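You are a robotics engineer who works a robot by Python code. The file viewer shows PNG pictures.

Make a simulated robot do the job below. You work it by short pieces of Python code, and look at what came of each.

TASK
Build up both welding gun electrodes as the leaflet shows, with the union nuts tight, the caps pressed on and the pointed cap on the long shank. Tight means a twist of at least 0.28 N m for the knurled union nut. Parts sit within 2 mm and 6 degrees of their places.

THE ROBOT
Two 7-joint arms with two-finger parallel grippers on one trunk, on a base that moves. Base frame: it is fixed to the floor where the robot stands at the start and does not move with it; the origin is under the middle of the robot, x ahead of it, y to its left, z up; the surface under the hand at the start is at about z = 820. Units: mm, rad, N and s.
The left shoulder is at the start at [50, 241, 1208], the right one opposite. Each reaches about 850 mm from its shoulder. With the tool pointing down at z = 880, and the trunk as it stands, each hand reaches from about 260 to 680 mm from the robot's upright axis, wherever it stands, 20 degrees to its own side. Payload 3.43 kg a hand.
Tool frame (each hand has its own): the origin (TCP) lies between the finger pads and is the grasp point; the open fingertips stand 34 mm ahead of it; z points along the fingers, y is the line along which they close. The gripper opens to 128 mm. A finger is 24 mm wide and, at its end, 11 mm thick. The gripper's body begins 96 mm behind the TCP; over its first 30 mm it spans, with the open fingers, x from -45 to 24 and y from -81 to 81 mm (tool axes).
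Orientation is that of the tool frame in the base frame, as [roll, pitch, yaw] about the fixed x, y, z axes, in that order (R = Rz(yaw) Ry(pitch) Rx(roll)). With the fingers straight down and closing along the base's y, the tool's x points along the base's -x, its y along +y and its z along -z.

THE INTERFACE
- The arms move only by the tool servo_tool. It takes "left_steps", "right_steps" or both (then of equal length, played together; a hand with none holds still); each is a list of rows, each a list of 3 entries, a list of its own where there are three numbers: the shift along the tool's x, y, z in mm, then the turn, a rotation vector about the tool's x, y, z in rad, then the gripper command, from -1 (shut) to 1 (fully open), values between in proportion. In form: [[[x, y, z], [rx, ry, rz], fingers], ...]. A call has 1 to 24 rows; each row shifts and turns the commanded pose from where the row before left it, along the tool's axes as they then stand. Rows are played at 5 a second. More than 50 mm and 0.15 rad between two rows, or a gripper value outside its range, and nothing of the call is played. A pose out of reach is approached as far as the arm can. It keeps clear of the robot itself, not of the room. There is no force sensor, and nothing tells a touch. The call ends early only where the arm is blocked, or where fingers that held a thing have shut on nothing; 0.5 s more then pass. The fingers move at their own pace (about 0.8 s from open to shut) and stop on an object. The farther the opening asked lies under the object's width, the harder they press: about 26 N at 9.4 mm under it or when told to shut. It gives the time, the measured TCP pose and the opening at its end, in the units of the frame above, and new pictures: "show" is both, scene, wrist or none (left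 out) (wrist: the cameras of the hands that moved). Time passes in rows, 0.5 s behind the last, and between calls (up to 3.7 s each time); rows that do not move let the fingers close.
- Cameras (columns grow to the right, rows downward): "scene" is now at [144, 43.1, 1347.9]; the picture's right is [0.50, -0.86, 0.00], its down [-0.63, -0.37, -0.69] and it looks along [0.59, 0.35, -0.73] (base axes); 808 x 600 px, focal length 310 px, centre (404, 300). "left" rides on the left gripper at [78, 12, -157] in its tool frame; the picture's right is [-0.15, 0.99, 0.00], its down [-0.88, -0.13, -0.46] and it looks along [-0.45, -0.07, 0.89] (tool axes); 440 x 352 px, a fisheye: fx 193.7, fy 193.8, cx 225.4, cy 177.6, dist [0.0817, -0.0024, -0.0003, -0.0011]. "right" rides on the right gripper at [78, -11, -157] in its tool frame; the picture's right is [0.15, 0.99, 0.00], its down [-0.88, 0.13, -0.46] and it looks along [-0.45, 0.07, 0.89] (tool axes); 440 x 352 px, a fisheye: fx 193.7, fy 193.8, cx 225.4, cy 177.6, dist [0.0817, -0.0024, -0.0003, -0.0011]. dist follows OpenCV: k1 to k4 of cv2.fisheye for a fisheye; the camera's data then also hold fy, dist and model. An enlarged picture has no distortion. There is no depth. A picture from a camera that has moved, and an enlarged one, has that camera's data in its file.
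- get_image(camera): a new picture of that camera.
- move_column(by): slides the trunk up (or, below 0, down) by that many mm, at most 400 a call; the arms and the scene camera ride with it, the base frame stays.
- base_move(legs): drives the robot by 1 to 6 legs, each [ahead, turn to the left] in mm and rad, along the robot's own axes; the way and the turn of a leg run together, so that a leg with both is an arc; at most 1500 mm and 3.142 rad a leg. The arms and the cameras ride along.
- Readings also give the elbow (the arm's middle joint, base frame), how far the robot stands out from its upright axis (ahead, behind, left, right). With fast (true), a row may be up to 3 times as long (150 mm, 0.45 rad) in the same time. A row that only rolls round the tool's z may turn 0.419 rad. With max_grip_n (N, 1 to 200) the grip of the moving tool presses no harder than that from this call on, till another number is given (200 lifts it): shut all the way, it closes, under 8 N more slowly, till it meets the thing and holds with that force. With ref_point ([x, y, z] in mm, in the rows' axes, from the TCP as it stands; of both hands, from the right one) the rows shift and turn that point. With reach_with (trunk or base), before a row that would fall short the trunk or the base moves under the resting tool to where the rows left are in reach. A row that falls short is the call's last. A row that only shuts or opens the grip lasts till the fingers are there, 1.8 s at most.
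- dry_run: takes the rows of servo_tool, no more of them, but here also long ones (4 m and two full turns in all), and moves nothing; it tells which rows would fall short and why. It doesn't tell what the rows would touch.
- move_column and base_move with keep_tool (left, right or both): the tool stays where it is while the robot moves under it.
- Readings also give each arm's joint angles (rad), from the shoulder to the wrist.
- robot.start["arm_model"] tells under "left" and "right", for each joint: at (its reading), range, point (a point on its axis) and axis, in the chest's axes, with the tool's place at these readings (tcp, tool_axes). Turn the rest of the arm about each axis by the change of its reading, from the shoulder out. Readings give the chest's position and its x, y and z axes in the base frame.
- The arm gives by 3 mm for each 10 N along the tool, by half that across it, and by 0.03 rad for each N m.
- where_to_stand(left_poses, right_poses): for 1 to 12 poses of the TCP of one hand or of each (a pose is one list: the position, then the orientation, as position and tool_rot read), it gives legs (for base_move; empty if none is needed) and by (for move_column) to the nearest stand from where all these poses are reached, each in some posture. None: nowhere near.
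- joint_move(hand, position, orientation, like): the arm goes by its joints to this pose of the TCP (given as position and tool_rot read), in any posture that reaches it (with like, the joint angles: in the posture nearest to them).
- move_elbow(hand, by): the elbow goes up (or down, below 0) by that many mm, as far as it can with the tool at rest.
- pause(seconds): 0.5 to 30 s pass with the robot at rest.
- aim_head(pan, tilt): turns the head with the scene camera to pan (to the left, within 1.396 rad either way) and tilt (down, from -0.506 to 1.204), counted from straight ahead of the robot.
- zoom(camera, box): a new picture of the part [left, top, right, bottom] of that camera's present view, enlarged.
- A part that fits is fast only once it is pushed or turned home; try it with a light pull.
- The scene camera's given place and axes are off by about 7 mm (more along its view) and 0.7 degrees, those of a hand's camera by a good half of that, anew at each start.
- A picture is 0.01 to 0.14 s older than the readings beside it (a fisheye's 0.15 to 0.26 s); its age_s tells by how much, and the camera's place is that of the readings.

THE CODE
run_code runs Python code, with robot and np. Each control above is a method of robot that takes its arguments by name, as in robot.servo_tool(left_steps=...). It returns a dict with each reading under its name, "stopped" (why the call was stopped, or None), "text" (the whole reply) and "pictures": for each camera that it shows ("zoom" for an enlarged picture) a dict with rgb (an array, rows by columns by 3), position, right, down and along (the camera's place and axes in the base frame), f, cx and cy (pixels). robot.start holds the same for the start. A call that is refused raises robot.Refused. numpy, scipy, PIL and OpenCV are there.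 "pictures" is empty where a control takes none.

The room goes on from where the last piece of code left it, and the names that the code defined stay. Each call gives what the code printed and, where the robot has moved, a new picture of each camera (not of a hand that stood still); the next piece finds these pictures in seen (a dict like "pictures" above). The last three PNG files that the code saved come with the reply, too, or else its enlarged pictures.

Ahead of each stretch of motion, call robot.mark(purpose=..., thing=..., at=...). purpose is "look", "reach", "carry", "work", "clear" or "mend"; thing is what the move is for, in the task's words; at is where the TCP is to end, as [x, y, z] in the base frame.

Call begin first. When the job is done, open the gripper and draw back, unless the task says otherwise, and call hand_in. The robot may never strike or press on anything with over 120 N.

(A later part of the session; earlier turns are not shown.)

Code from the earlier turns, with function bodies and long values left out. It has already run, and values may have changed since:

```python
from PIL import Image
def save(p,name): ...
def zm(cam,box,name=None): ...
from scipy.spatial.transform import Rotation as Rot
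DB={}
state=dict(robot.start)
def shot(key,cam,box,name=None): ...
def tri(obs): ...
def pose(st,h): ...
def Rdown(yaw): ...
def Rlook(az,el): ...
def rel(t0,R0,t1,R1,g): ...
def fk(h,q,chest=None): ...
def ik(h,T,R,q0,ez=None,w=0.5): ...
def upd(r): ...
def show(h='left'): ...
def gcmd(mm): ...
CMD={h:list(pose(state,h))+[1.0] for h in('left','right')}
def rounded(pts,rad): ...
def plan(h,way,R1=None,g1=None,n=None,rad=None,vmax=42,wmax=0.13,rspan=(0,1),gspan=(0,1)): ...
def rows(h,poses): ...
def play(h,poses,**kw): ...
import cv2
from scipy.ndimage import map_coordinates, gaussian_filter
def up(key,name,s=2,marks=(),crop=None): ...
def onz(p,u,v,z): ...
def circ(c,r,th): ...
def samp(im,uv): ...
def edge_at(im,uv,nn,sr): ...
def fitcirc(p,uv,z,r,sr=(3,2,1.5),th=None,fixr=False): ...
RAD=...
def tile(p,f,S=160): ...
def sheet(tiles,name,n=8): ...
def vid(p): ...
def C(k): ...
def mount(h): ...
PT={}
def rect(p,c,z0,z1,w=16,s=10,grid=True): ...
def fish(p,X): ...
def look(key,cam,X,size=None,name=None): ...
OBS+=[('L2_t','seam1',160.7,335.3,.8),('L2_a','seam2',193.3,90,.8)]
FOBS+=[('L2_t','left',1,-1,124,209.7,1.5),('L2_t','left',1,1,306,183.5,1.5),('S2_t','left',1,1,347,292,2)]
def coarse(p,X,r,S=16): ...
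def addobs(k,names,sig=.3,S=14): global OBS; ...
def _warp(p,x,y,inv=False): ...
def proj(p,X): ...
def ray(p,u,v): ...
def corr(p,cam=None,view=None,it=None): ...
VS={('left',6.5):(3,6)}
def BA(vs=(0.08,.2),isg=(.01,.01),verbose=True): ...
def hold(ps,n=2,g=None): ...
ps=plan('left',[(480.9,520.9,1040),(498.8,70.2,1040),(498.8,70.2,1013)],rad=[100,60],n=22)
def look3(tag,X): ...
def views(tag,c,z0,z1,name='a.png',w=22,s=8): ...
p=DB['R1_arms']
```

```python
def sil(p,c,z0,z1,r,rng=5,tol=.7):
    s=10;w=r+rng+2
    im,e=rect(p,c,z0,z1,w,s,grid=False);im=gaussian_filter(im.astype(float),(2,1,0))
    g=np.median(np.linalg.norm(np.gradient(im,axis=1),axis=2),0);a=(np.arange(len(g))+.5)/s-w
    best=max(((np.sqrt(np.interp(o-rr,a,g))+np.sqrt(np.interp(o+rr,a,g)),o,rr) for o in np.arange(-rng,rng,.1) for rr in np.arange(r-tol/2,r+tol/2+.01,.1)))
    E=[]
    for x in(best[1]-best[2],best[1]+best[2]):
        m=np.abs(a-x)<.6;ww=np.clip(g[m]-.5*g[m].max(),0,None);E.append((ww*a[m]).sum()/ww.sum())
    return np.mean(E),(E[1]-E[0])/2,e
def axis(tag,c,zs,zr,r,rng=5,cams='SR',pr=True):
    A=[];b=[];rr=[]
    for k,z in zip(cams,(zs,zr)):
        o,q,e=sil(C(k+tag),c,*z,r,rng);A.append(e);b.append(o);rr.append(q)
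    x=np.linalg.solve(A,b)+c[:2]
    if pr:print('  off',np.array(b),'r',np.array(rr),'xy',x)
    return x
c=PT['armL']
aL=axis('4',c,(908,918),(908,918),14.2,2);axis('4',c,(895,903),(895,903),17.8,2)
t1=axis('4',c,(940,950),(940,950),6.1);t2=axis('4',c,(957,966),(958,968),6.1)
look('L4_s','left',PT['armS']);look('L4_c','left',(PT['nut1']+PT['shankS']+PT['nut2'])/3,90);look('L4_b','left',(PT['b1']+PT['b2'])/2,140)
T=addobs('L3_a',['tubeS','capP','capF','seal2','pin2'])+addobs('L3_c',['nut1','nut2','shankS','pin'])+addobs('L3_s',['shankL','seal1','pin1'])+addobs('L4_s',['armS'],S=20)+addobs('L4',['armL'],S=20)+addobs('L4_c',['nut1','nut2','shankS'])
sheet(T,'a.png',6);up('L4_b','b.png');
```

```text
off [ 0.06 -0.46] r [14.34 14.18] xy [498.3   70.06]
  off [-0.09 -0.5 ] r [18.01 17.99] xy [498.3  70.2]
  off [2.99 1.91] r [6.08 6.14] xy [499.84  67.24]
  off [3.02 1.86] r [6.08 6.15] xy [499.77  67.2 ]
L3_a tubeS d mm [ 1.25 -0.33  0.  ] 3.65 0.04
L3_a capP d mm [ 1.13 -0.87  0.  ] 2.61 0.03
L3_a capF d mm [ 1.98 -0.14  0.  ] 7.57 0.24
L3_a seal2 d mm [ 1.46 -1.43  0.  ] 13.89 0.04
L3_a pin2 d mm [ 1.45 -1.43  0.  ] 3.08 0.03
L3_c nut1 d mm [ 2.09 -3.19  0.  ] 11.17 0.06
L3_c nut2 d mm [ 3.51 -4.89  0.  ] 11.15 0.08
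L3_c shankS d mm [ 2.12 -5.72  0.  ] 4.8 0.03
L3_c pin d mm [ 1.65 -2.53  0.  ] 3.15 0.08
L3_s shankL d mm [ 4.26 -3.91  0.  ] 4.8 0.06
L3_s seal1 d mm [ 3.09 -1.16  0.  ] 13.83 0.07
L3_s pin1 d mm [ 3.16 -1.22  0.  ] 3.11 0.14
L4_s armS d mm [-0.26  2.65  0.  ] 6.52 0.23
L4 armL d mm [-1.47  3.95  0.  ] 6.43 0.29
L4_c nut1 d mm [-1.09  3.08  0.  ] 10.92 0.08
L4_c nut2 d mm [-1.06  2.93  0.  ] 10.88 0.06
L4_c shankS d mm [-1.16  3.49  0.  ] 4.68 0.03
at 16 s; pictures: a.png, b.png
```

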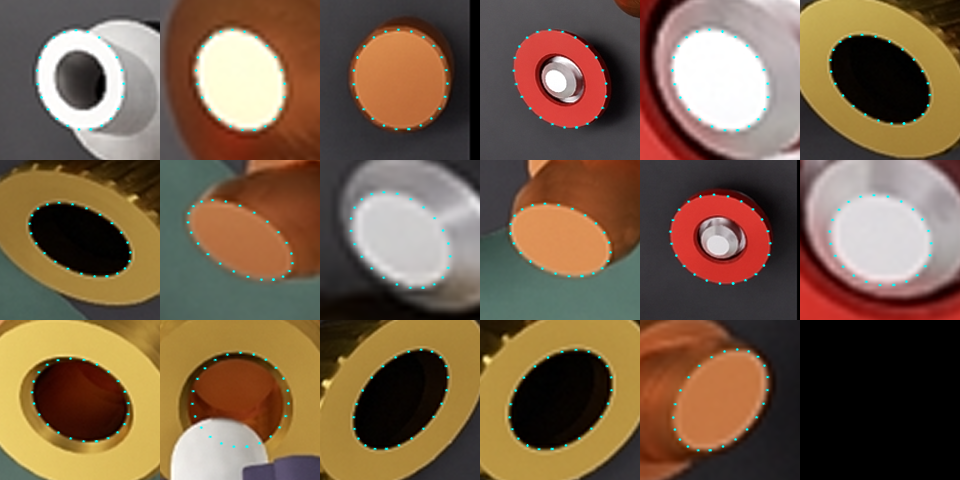

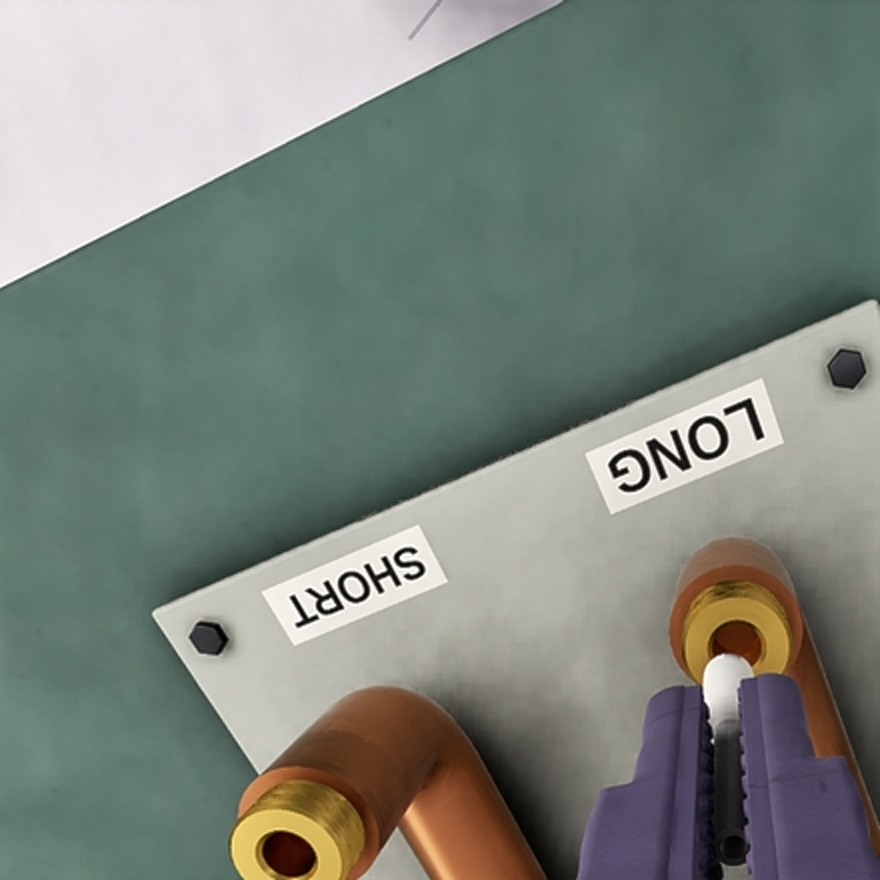

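```python
VS.update({('left',8.1):(5,4),('right',3.9):(2,6)})
OBS=[o for o in OBS if o[:2]!=('L4','armL')]
look('R4_s','right',PT['armS']);shot('R4_fix','right',[140,45,300,185])
# top faces of the threaded ends
PT['topL']=PT['armL']+[0,0,.8];PT['topS']=PT['armS']+[0,0,.8];RAD['topL']=RAD['topS']=13.4
T=[]
for k,n,uv,r,th in[('L4','topL',(234,149.5),7.6,np.linspace(1.2,5.0,50)),('L4_s','topS',None,7.6,None),('S0_c','topL',None,13.4,None),('S0_c','topS',None,13.4,None)]:
    p=C(k);f=fitcirc(p,uv or coarse(p,PT[n],r,20),PT[n][2],r,sr=(2,1.5),th=th);print(k,n,f['c']-PT[n],f['r'],f['rms']);T.append(tile(p,f,240));OBS.append((k,n,*f['uv'],.4))
for k,n,z in[('R4','topL',921),('R4_s','topS',951)]:
    p=C(k);o,q,e=sil(p,PT[n],z-12,z-2,14.2,2);X=np.r_[PT[n][:2]+o*e,z];f=fitcirc(p,proj(p,X),z,13.4,sr=(1.5,),fixr=True);T.append(tile(p,f,240));print(proj(p,X),f['uv']);OBS.append((k,n,*proj(p,X),.7))
sheet(T,'a.png',6)
OBS+=[('L4_b','b1',423.5,184,.7),('L4_b','b2',103,319.5,.7)]
sh=cv2.phaseCorrelate(DB['R1_fix']['rgb'][:300].mean(2),DB['R4_fix']['rgb'][:300].mean(2))[0];print(sh)
OBS+=[('R4_fix',n,u+sh[0],v+sh[1],s) for k,n,u,v,s in OBS if k=='R1_fix']
FOBS+=[('L3_t','left',1,-1,192,200,1.5),('L3_t','left',1,1,238,192.5,1.5)]
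BA()
```

```text
L4 topL [-0.63  3.22  0.  ] 7.620809150890418 0.03972163644080317
L4_s topS [0.15 2.27 0.  ] 7.61478762746581 0.06166767192454401
S0_c topL [0.47 0.08 0.  ] 13.330880388198961 0.1298744911748066
S0_c topS [ 0.56 -0.13  0.  ] 13.285951197682818 0.14848652868690548
[223.29 161.07] [223.03 161.2 ]
[228.01 230.65] [227.35 229.59]
(0.3960212814417048, 0.5578301051764072)
cost 49.08864111867034 357 152 finger [ 1.22 34.99]
scene [-5.18 -0.99 -2.19  3.32  8.83  9.96] [0.72 0.73 0.6  1.   1.03 0.58] int [-0. -0.] [0.01 0.01]
left [-1.06 -0.36  7.7   1.37 11.88  2.89] [0.27 0.38 0.56 0.56 0.44 0.42] int [ 0. -0.] [0.01 0.01]
right [ 1.57 -2.26  2.32  3.34 -1.2  -1.97] [0.67 1.04 0.84 1.82 1.44 0.81] int [0. 0.] [0.01 0.01]
('left', 0.0) [-0.    0.01  0.02 -0.05 -0.01 -0.02]
('left', 6.5) [-1.09  1.12  0.62  0.77  0.15  1.56]
('left', 8.1) [ 0.24  2.4  -2.66 -1.89 -0.59  1.62]
('left', 10.7) [ 0.01 -0.04  0.    0.07  0.   -0.02]
('left', 15.6) [-0.04 -0.01 -0.02  0.02 -0.02  0.03]
('right', 0.0) [ 0.04 -0.   -0.    0.02  0.12  0.01]
('right', 3.9) [ 0.9  -0.92 -0.13 -3.01 -1.85 -0.69]
('right', 15.6) [-0.04  0.    0.   -0.01 -0.12 -0.01]
armL [497.58  72.6  918.61] [0.4  0.37 0.67]
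armS [524.47 -43.95 948.35] [0.43 0.38 0.71]
b1 [441.29 116.35 835.04] [0.38 0.43 0.69]
b2 [ 493.13 -107.14  835.07] [0.44 0.51 0.69]
b3 [631.94 132.93 885.62] [0.82 0.64 0.7 ]
b4 [651.41  47.3  885.61] [0.72 0.6  0.71]
b5 [670.66 -37.76 885.63] [0.74 0.61 0.7 ]
capF [427.76 512.39 855.67] [0.31 0.33 0.76]
capP [388.5  467.38 860.36] [0.25 0.26 0.65]
nut1 [446.64 357.69 861.07] [0.25 0.26 0.62]
nut2 [519.01 278.79 861.02] [0.26 0.27 0.62]
pin [423.41 373.64 844.32] [0.25 0.27 0.63]
pin1 [496.5  457.18 853.4 ] [0.25 0.26 0.64]
pin2 [408.89 437.03 853.38] [0.25 0.26 0.64]
seal1 [496.49 457.18 850.31] [0.25 0.26 0.64]
seal2 [408.88 437.01 850.27] [0.25 0.26 0.64]
seam1 [527.17 499.79 836.09] [0.32 0.3  0.69]
seam2 [362.64 461.9  836.  ] [0.3  0.32 0.69]
shankL [511.15 393.67 919.59] [0.25 0.26 0.62]
shankS [448.47 281.61 889.48] [0.25 0.27 0.62]
tc2 [422.06 199.62 835.94] [0.54 0.59 0.7 ]
tc3 [586.57 237.34 836.11] [0.54 0.43 0.7 ]
topL [497.76  72.81 919.75] [0.25 0.27 0.58]
topS [524.94 -44.1  949.13] [0.29 0.35 0.6 ]
tubeL [481.97 520.37 912.39] [0.26 0.27 0.66]
tubeS [394.33 500.29 882.32] [0.25 0.26 0.66]
res ('R0_tray', 'tc2') [2.37 2.06]
res ('L0_f1', 'left') [3.7  2.67]
res ('L3_t', 'left') [-4.79 -0.39]
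at 16 s; pictures: a.png
```

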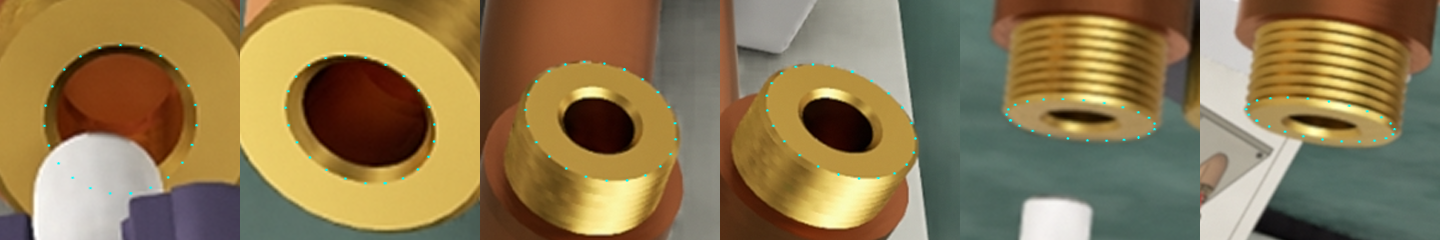

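```python
c=PT['topL']
aL=axis('4',c,(908,918),(908,918),14.2,2);axis('4',c,(895,903),(895,903),17.9,2)
t1=axis('4',c,(940,950),(940,950),6.1);t2=axis('4',c,(957,966),(958,968),6.1)
p=C('L4');th=np.linspace(-1.2,1.2,9)
up('L4','a.png',8,[proj(p,circ(np.r_[c[:2],z],6.5,th)) for z in(912,908,904,900)],crop=(185,100,285,200))
views('4',c,895,995,'b.png')
```

```text
off [ 0.18 -0.35] r [14.28 14.15] xy [497.31  72.6 ]
  off [ 0.05 -0.54] r [17.91 17.93] xy [497.16  72.72]
  off [3.13 2.15] r [6.06 6.14] xy [498.99  69.76]
  off [3.19 2.12] r [6.04 6.07] xy [498.93  69.69]
at 16 s; pictures: a.png, b.png
```

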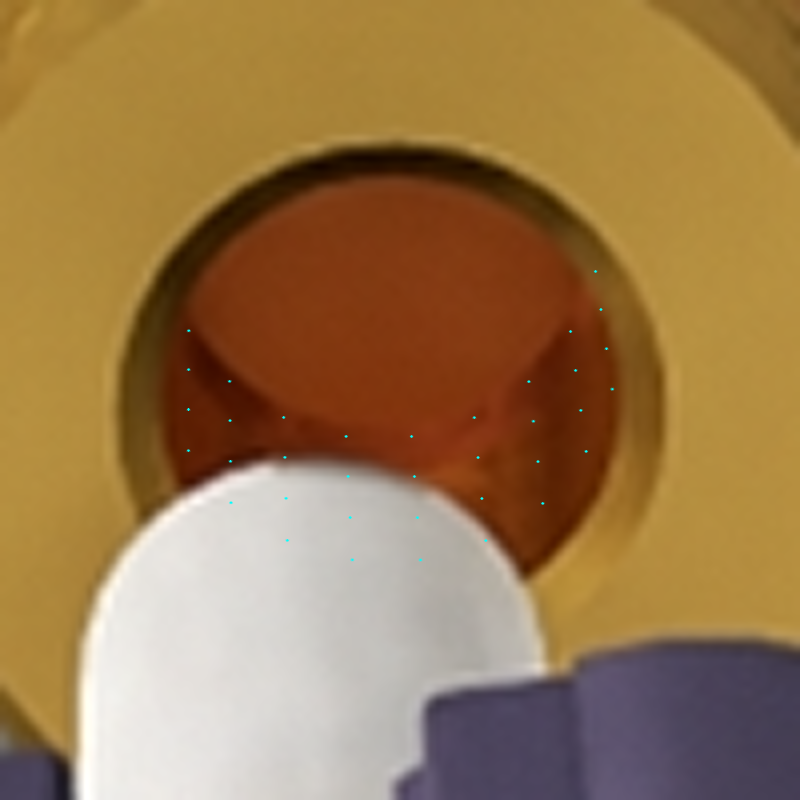

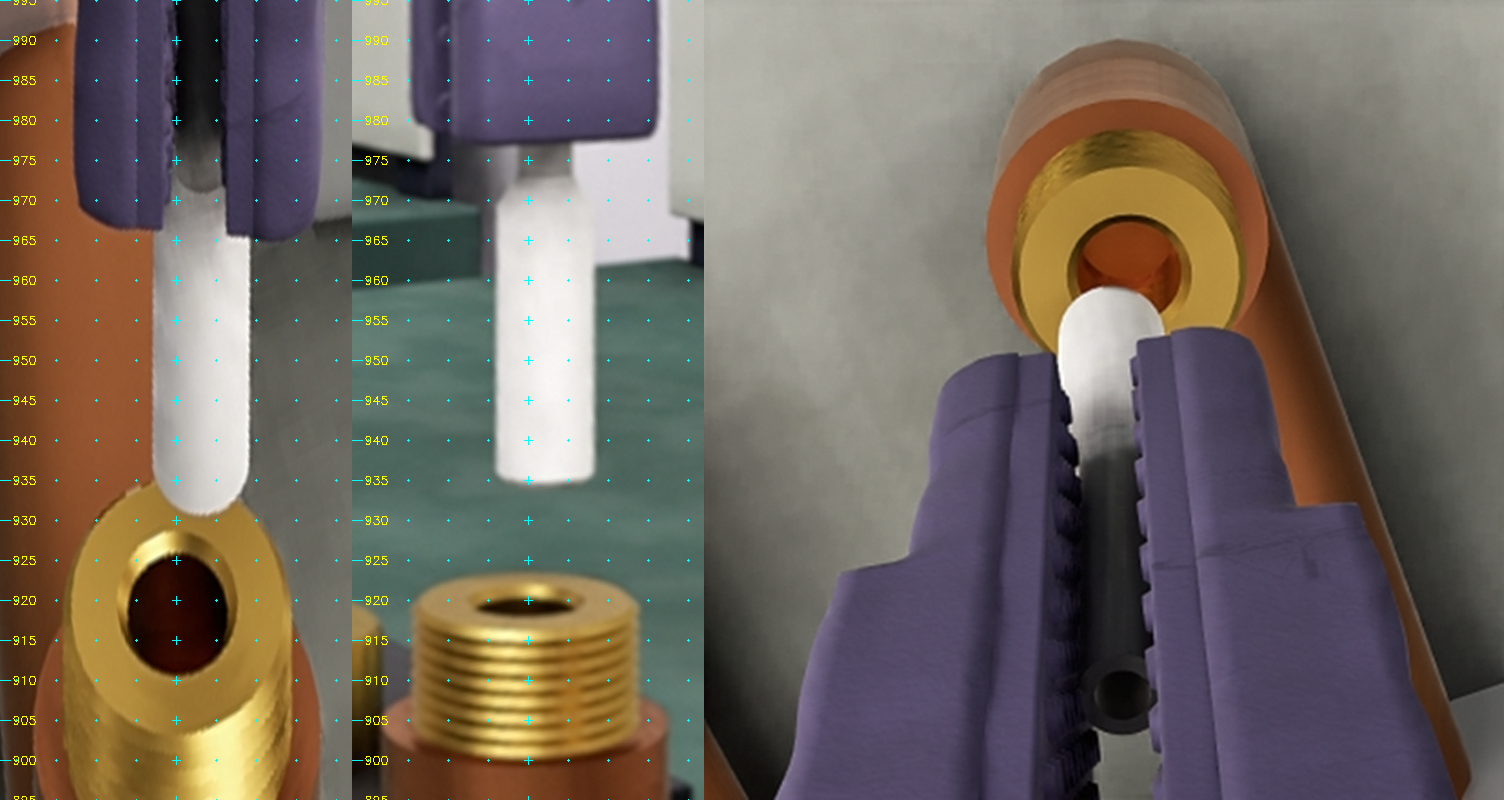

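```python
def by(d,n=None,tail=2,R=None,g=None,**kw):
    return play('left',hold(plan('left',[CMD['left'][0]+np.array(d,float)],R,g,n=n),tail),**kw)
r=by([-1.7,2.85,-13],3)
look3('5',c+[0,0,25]);views('5',c,895,995)
axis('5',c,(908,918),(908,918),14.2,2);axis('5',c,(930,945),(926,940),6.1)
MC=np.array([76.4,9.6,-156.3]);MR=Rdown(0).T@np.stack([DB['L0_tray'][k] for k in('right','down','along')],1)
def tcp(k):
    p=DB[k];R=np.stack([p[a] for a in('right','down','along')],1)@MR.T;t=p['position']-R@MC
    print('  tcp',t,'vs cmd',t-CMD['left'][0],Rot.from_matrix(R@CMD['left'][1].T).as_rotvec()*1000);return t,R
tcp('L5');
```

```text
t 16.7 left [496.6, 73.4, 999.5] [-3.141, 0.001, 3.14] gap 6.3 q [1.51, 0.354, -1.396, 1.477, 1.497, -1.716, 1.11] elb [348.3, 328.3, 1196.7] chest [-1.0, 0.3, 1208.9] [0.7, 0.4, 0.003] stopped None
   meas-cmd [-0.5   0.35 -0.5 ] [-0.59 -1.   -1.59]
  off [ 0.2  -0.49] r [14.27 14.15] xy [497.16  72.57]
  off [ 0.5  -0.48] r [6.08 6.09] xy [497.06  72.26]
  tcp [ 496.36   72.13 1000.13] vs cmd [-0.74 -0.92  0.13] [ 0.16  0.81 -1.36]
at 17 s; pictures: scene, left, a.png
```

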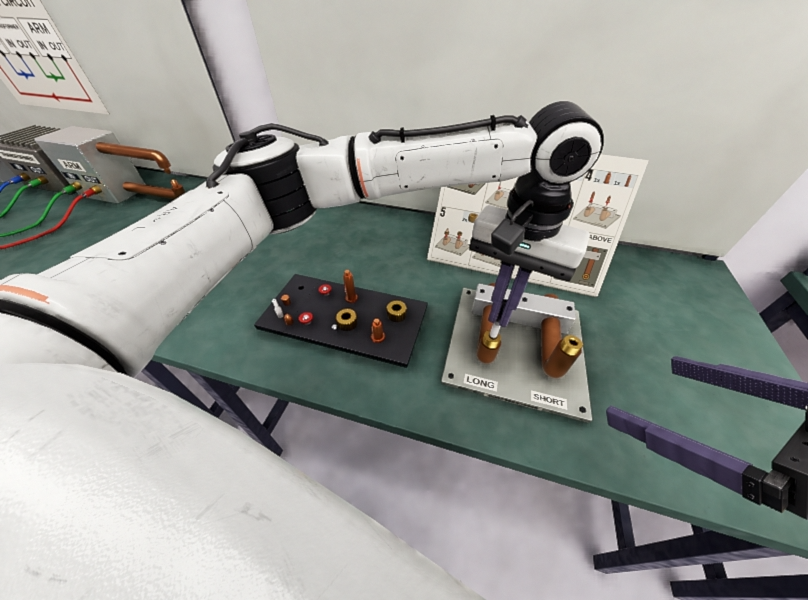

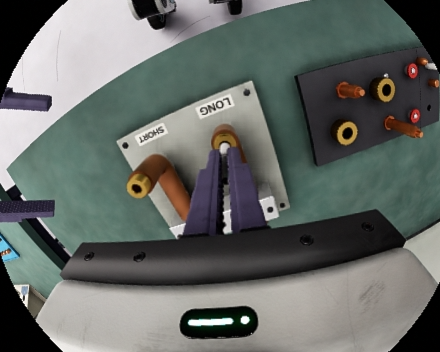

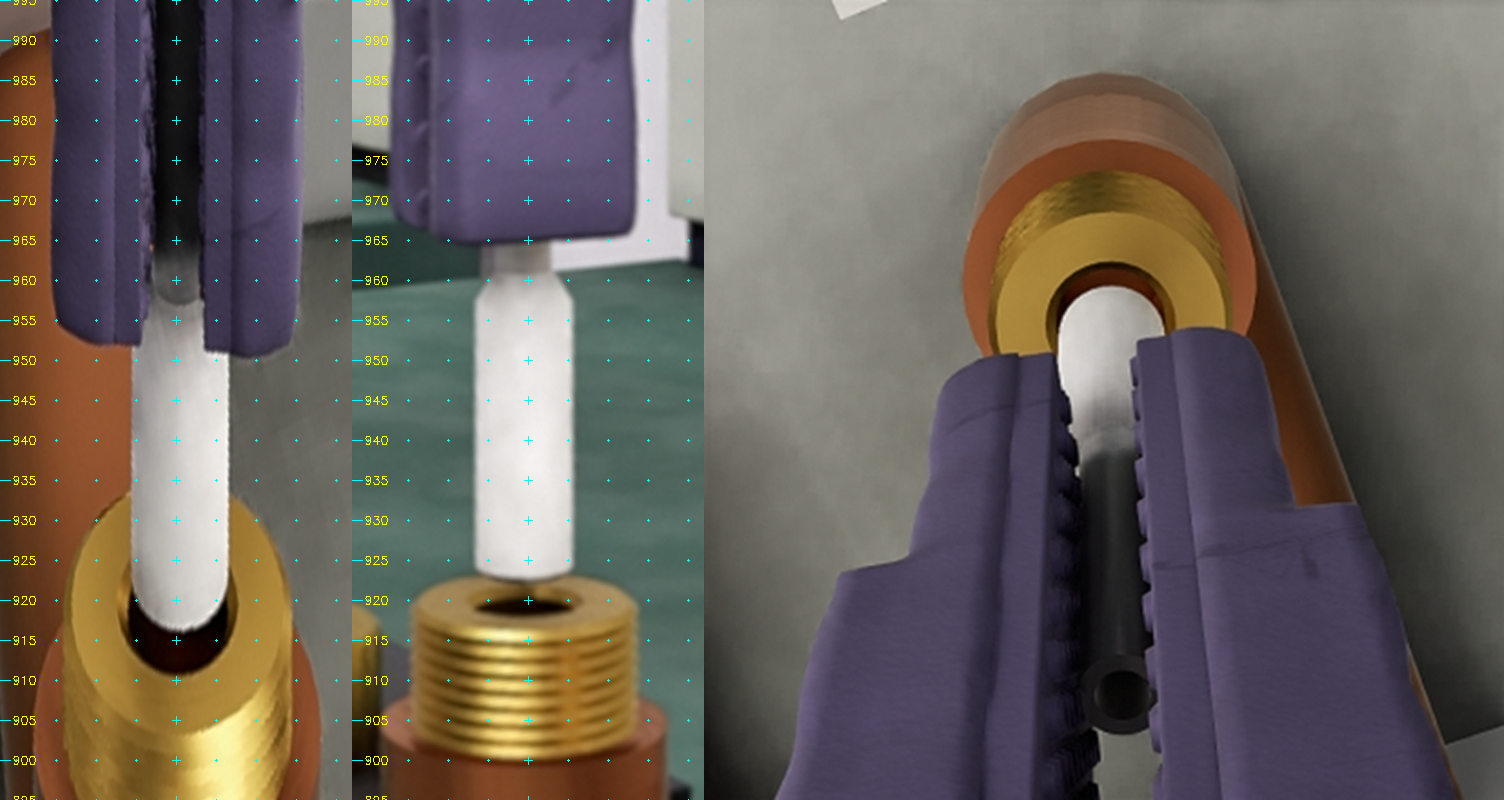

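```python
robot.mark(purpose="work",thing="long cooling tube",at=[497.2,73.3,973.5])
r=by([.1,.3,-26.5],7)
look3('6',c+[0,0,25]);views('6',c,895,995);tcp('L6');
axis('6',c,(908,918),(908,918),14.2,2);axis('6',c,(920,924),(924,933),6.1)
```

```text
t 18.6 left [495.5, 72.0, 977.4] [-3.137, 0.002, 3.14] gap 6.3 q [1.468, 0.36, -1.412, 1.482, 1.463, -1.679, 1.105] elb [344.7, 333.5, 1180.6] chest [-1.5, 0.2, 1209.0] [0.7, 0.4, 0.003] stopped None
   meas-cmd [-1.7  -1.35  3.9 ] [-4.59 -2.   -1.6 ]
  tcp [497.07  72.77 976.48] vs cmd [-0.13 -0.58  2.98] [-5.11 -0.53 -1.8 ]
  off [ 0.14 -0.43] r [14.3  14.15] xy [497.25  72.64]
  off [ 0.3  -0.53] r [6.1 6.1] xy [497.08  72.45]
at 19 s; pictures: scene, left, a.png
```

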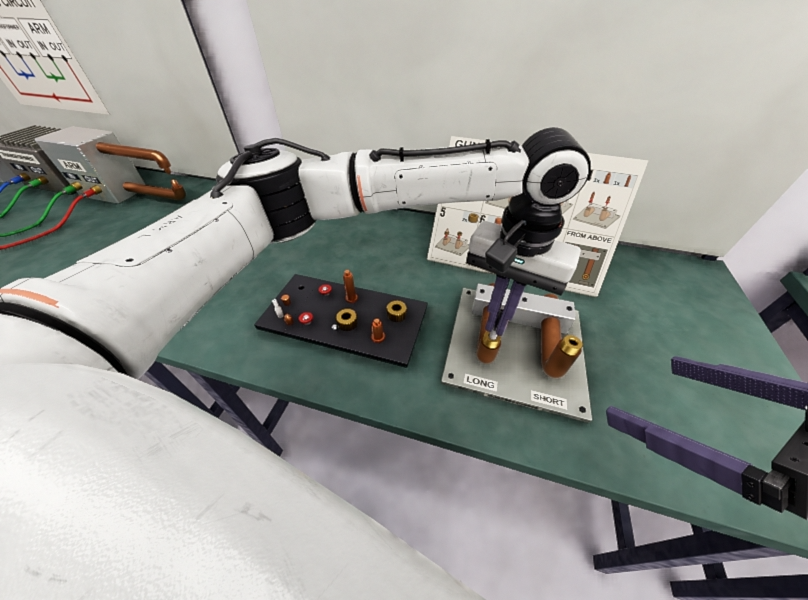

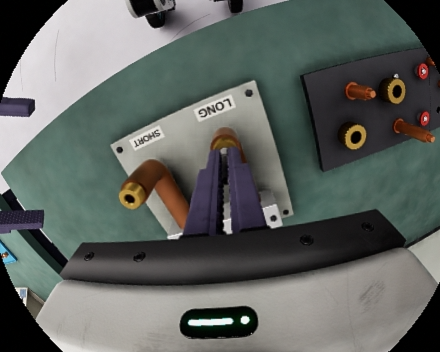

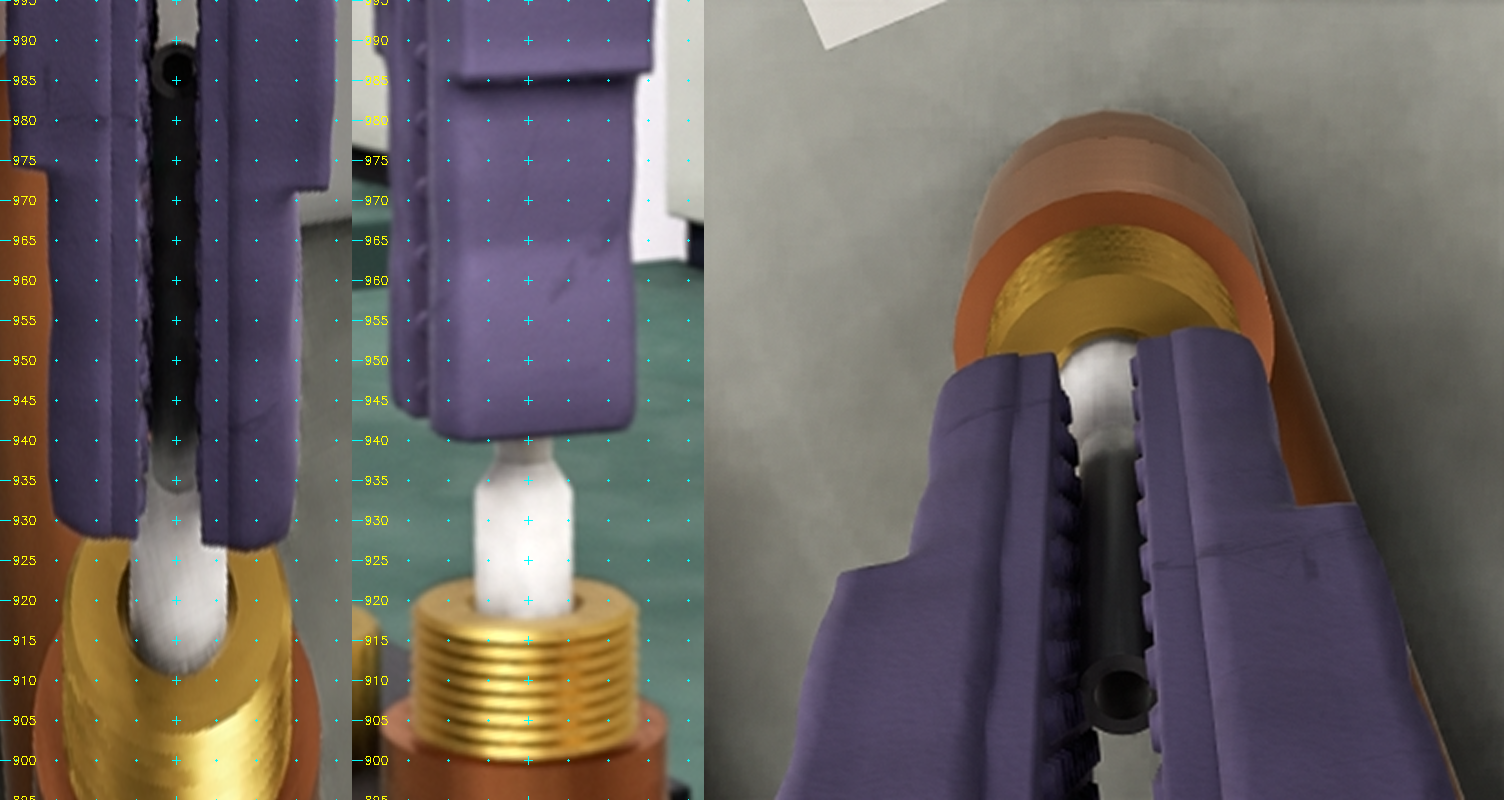

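```python
def release(gap,dz=0,n=2):
    p,R,g=CMD['left'];return [(p+[0,0,dz*(i+1)/n],R,gcmd(gap)) for i in range(n)]
def chain(first,*a,**k):
    old=CMD['left'];CMD['left']=list(first[-1]);nx=plan('left',*a,**k);CMD['left']=old;return first+nx
robot.mark(purpose="clear",thing="long cooling tube",at=[497.2,73.3,976])
r=play('left',release(24,2.5))
robot.mark(purpose="reach",thing="short cooling tube",at=[394.3,500.3,900])
ps=plan('left',[(497.2,73.3,1075),(394.3,500.3,1010),(394.3,500.3,900)],rad=[55,70],n=22)
for p_ in ps[:9]+ps[-9:]:print(p_[0])
r=play('left',hold(ps))
shot('L7','left',[188,118,261,191]);tcp('L7');look('S7','scene',c+[0,0,35]);look('R7','right',c+[0,0,35]);views('7',c,895,995)
p=C('L7');f=fitcirc(p,coarse(p,PT['tubeS'],3.6),PT['tubeS'][2],3.6);print(f['c'],f['r'])
```

```text
t 19.6 left [497.7, 73.2, 975.7] [3.137, -0.002, 3.141] gap 24.0 q [1.468, 0.354, -1.415, 1.471, 1.463, -1.684, 1.103] elb [347.0, 331.2, 1182.4] chest [-0.9, 0.3, 1208.9] [0.7, 0.4, 0.003] stopped None
   meas-cmd [ 0.5  -0.15 -0.3 ] [ 4.59  2.   -0.6 ]
[497.2   73.35 979.09]
[497.2   73.34 988.28]
[ 497.2    73.34 1003.41]
[ 497.16   73.47 1024.14]
[ 495.82   79.06 1049.19]
[ 490.27  102.08 1066.75]
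[ 482.21  135.52 1065.53]
[ 473.4   172.04 1059.97]
[ 464.01  211.03 1054.03]
[ 415.01  414.36 1023.08]
[ 406.27  450.62 1016.16]
[399.29 479.59 999.15]
[395.51 495.29 973.52]
[394.37 500.01 948.14]
[394.3  500.3  927.41]
[394.3  500.3  912.28]
[394.3  500.3  903.09]
[394.3 500.3 900. ]
t 24.5 left [392.8, 500.3, 900.4] [3.137, -0.004, 3.141] gap 24.0 q [1.244, 1.454, -1.44, 1.681, 1.508, -1.388, 0.227] elb [103.8, 545.7, 1194.5] chest [-1.0, 0.3, 1208.6] [0.7, 0.4, 0.003] stopped None
   meas-cmd [-1.5  0.   0.4] [ 4.59  4.   -0.6 ]
  tcp [394.75 499.77 899.95] vs cmd [ 0.45 -0.53 -0.05] [ 3.56  5.33 -2.56]
[394.33 499.21 882.32] 3.539560385025156
at 25 s; pictures: scene, left, a.png
```

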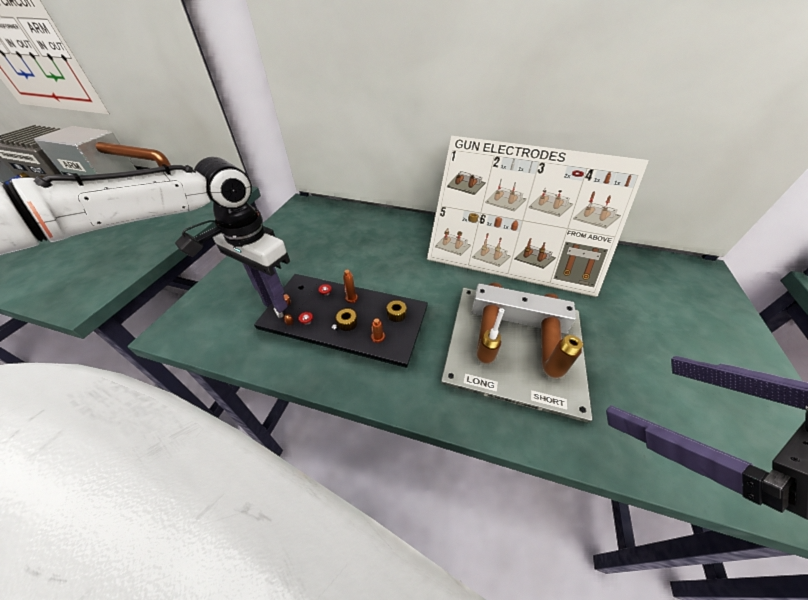

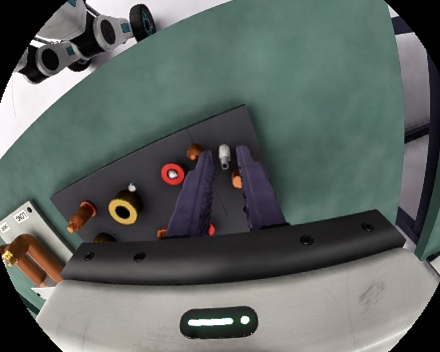

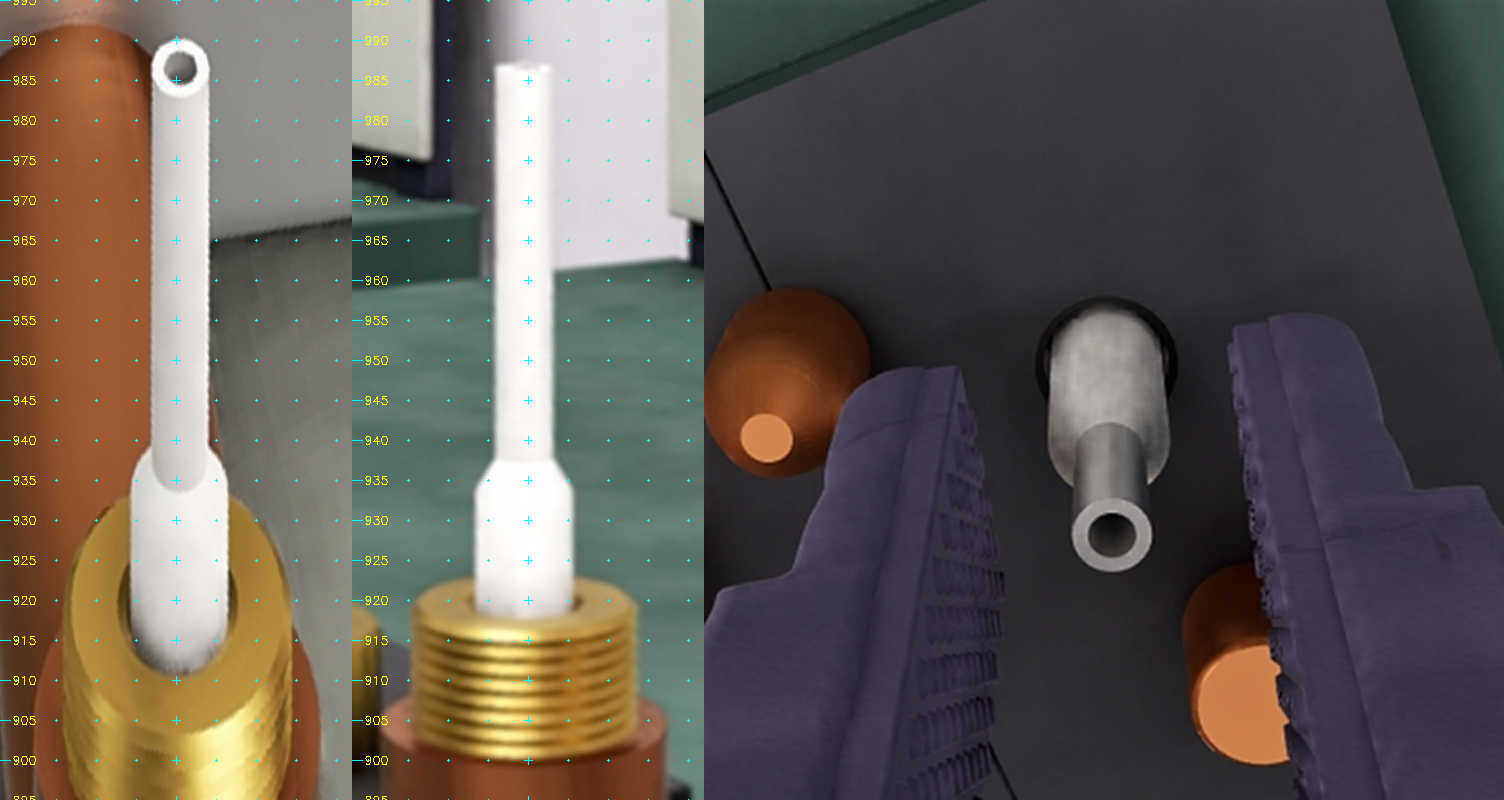

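```python
def grip(N,d=(0,0,0)):
    p,R,g=CMD['left'];return play('left',[(p+d,R,-1),(p+d,R,-1),(p+d,R,-1)],max_grip_n=N)
r=grip(18)
assert 4<state['left_finger_gap']<8
cS=PT['topS'];cL=PT['topL']
robot.mark(purpose="carry",thing="short cooling tube",at=[524.9,-44.1,1004])
ps=plan('left',[(394.3,500.3,1040),(524.9,-43.6,1105),(524.9,-43.6,1036)],rad=[100,50],n=22)
for p_ in ps[-9:]:print(p_[0])
r=play('left',hold(ps))
look3('8',cS+[0,0,25]);views('8',cS,925,1025);tcp('L8')
aS=axis('8',cS,(938,948),(938,948),14.2,2);t1=axis('8',cS,(968,977),(966,975),6.1);t2=axis('8',cS,(982,990),(984,994),6.1)
```

```text
t 26.3 left [392.9, 500.1, 900.4] [3.137, -0.002, 3.141] gap 5.7 q [1.244, 1.456, -1.438, 1.681, 1.51, -1.386, 0.227] elb [103.0, 547.2, 1190.2] chest [-1.0, 0.3, 1208.6] [0.7, 0.4, 0.003] stopped None
   meas-cmd [-1.4 -0.2  0.4] [ 4.59  2.   -0.6 ]
[ 487.27  113.13 1086.27]
[ 497.69   69.72 1091.46]
[ 507.2    30.12 1096.19]
[ 515.61   -4.9  1099.75]
[ 522.21  -32.4  1090.12]
[ 524.65  -42.56 1068.38]
[ 524.9   -43.6  1050.54]
[ 524.9   -43.6  1039.65]
[ 524.9  -43.6 1036. ]
Traceback (most recent call last):
  File "code32", line 9, in <module>
    r=play('left',hold(ps))
  File "code9", line 39, in play
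    r=upd(robot.servo_tool(**{h+'_steps':rows(h,poses)},**kw))
          ~~~~~~~~~~~~~~~~^^^^^^^^^^^^^^^^^^^^^^^^^^^^^^^^^^^
Refused: row 11 steps farther than a row can; nothing moved
at 26 s; pictures: scene, left
```

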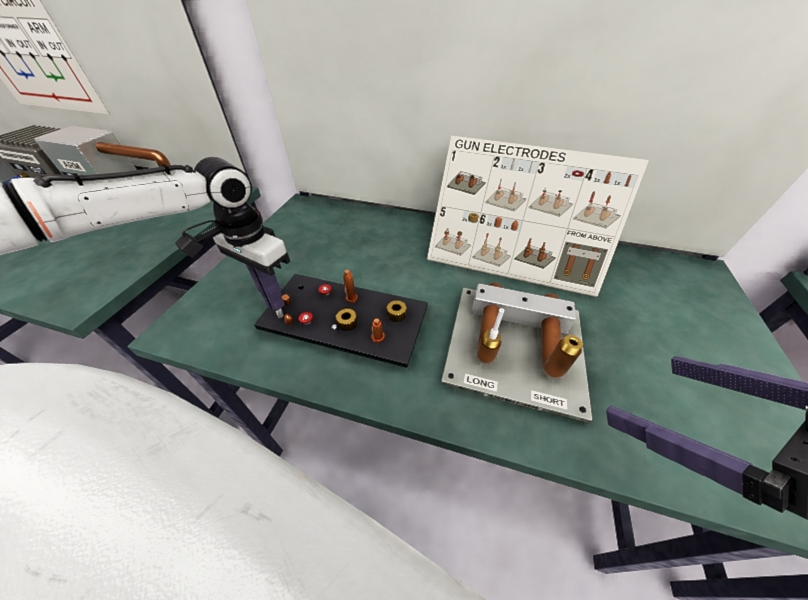

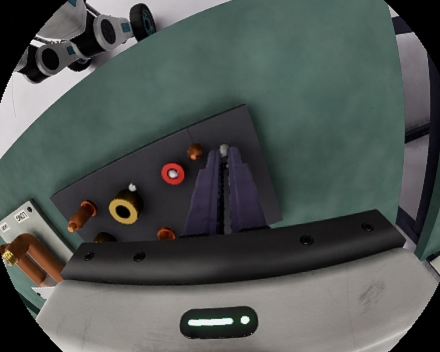

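```python
def plan(h,way,R1=None,g1=None,n=None,rad=None,rspan=(0,1),gspan=(0,1)):
    t0,R0,g0=CMD[h];R1=R0 if R1 is None else R1;g1=g0 if g1 is None else g1
    Cc=rounded([t0]+list(way),rad or [40]*len(way))
    L=np.r_[0,np.cumsum(np.linalg.norm(np.diff(Cc,axis=0),axis=1)+1e-9)]
    rv=Rot.from_matrix(R0.T@R1).as_rotvec()
    if n is None: n=int(min(22,max(2,np.ceil(np.sqrt(L[-1]/1.1)))))
    x=(np.arange(n)+.5)/n;v=np.sin(np.pi/2*np.clip(np.minimum(x,1-x)/.3,0,1));S=np.cumsum(v)/v.sum()
    out=[]
    for s in S:
        p=np.array([np.interp(s*L[-1],L,Cc[:,j]) for j in range(3)])
        sr=np.clip((s-rspan[0])/(rspan[1]-rspan[0]),0,1);sg=np.clip((s-gspan[0])/(gspan[1]-gspan[0]),0,1)
        out.append((p,R0@Rot.from_rotvec(rv*sr).as_matrix(),g0+(g1-g0)*sg))
    return out
ps=plan('left',[(394.3,500.3,1040),(524.9,-43.6,1105),(524.9,-43.6,1036)],rad=[100,50],n=22)
r=play('left',hold(ps))
look3('8',cS+[0,0,25]);views('8',cS,925,1025);tcp('L8')
aS=axis('8',cS,(938,948),(938,948),14.2,2);t1=axis('8',cS,(968,977),(966,975),6.1);t2=axis('8',cS,(982,990),(984,994),6.1)
```

```text
t 31.2 left [524.6, -42.8, 1036.8] [3.141, -0.002, 3.141] gap 5.7 q [1.651, -0.058, -1.471, 0.979, 1.585, -1.695, 1.042] elb [357.9, 203.4, 1235.5] chest [-1.0, 0.3, 1208.5] [0.7, 0.4, 0.003] stopped None
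   meas-cmd [-0.3  0.8  0.8] [ 0.59  2.   -0.59]
  tcp [ 523.44  -43.33 1036.36] vs cmd [-1.46  0.27  0.36] [-0.72  1.69 -0.34]
  off [-0.08 -0.58] r [14.22 14.06] xy [524.39 -43.89]
  off [-0.31 -1.57] r [6.11 6.11] xy [523.5  -43.44]
  off [-0.16 -1.59] r [6.   6.02] xy [523.4  -43.57]
at 31 s; pictures: scene, left, a.png
```

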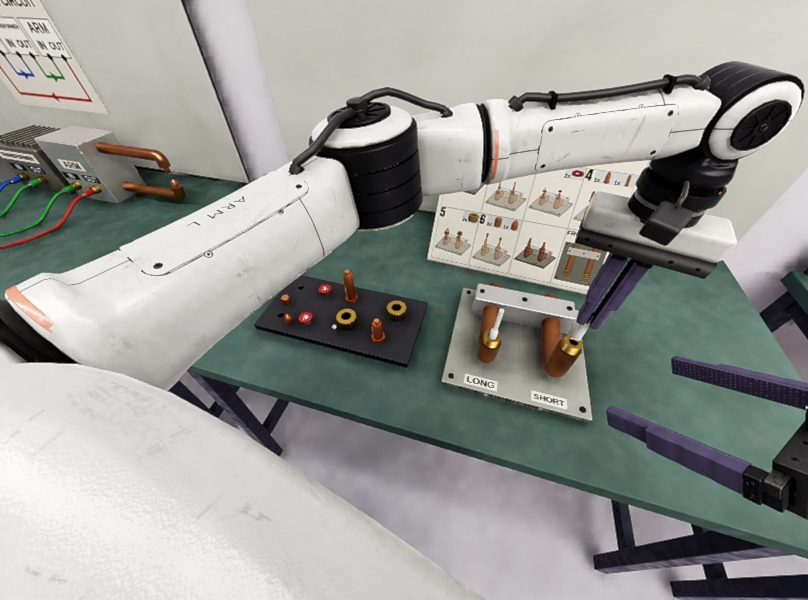

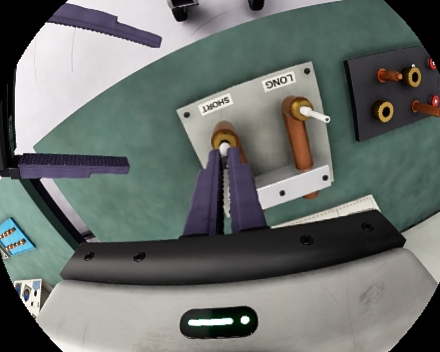

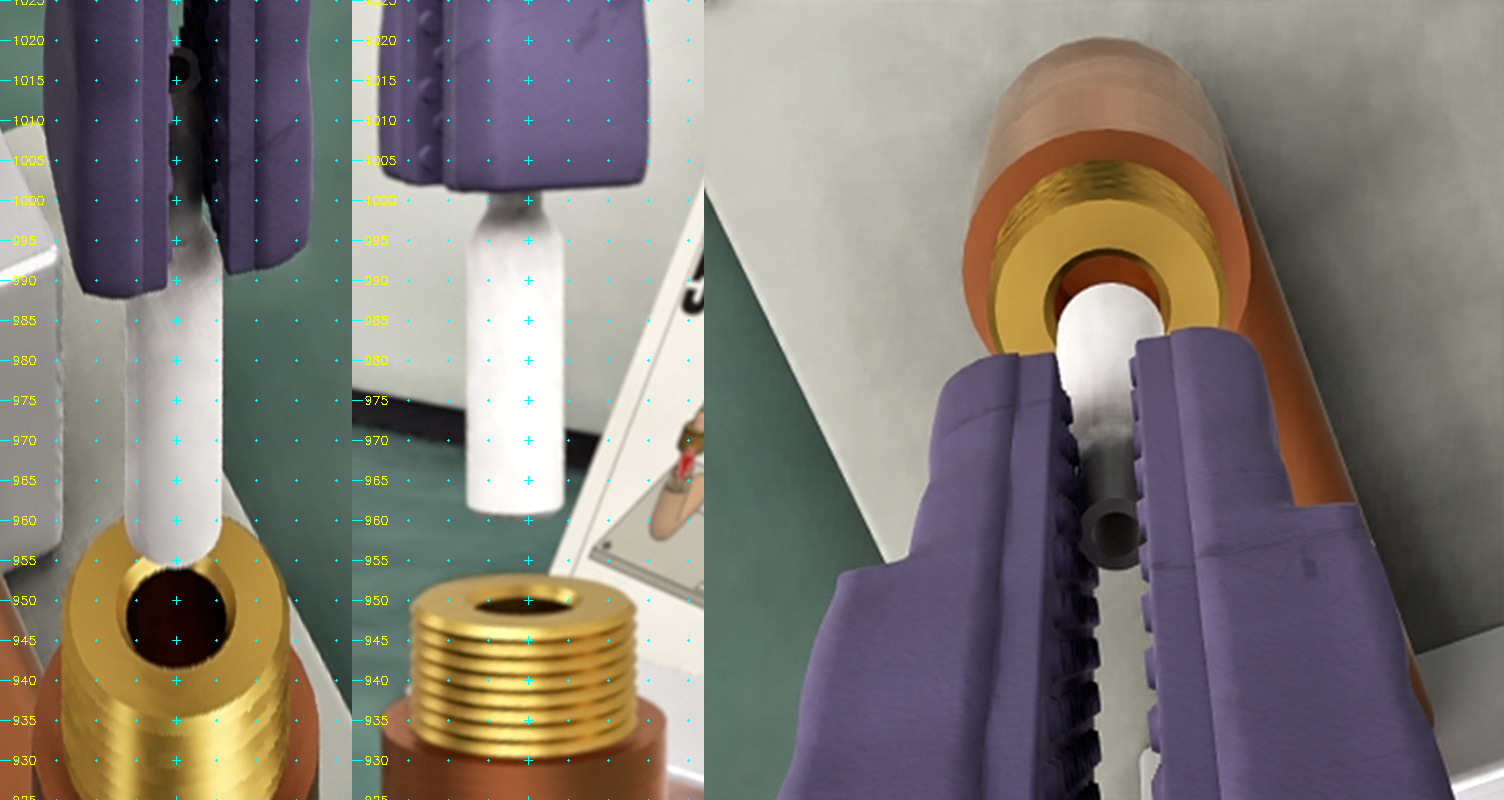

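```python
r=by([.9,-.45,-9.5],3)
look3('9',cS+[0,0,25]);tcp('L9')
aS=axis('9',cS,(938,948),(938,948),14.2,2);t1=axis('9',cS,(962,972),(957,970),6.1)
d=aS-t1;print(d)
if np.linalg.norm(d)<.9:
    robot.mark(purpose="work",thing="short cooling tube",at=[525.8,-44,1001])
    r=by([*d,-25.5],7)
    look3('10',cS+[0,0,25]);tcp('L10');views('10',cS,925,1025)
else: views('9',cS,925,1025)
```

```text
t 32.3 left [525.7, -43.0, 1026.8] [3.141, -0.002, 3.14] gap 5.7 q [1.634, -0.058, -1.477, 0.977, 1.574, -1.681, 1.038] elb [357.8, 204.2, 1230.5] chest [-1.0, 0.3, 1208.5] [0.7, 0.4, 0.003] stopped None
   meas-cmd [-0.1   1.05  0.3 ] [ 0.59  2.   -1.59]
  tcp [ 525.79  -43.81 1027.3 ] vs cmd [-0.01  0.24  0.8 ] [-0.48  2.71  0.83]
  off [ 0.06 -0.57] r [14.18 14.05] xy [524.32 -44.02]
  off [-0.44 -0.35] r [6.1  6.06] xy [524.82 -43.63]
[-0.5  -0.39]
t 34.2 left [525.0, -44.7, 1005.0] [3.14, 0.0, 3.141] gap 5.7 q [1.595, -0.061, -1.491, 0.981, 1.546, -1.653, 1.04] elb [358.6, 204.4, 1217.6] chest [-1.0, -0.2, 1207.5] [0.7, 0.4, 0.003] stopped None
   meas-cmd [-0.3  -0.26  4.  ] [ 1.59 -0.   -0.59]
  tcp [ 524.07  -43.2  1004.66] vs cmd [-1.23  1.24  3.66] [ 3.22  0.25 -0.12]
at 34 s; pictures: scene, left, a.png
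```

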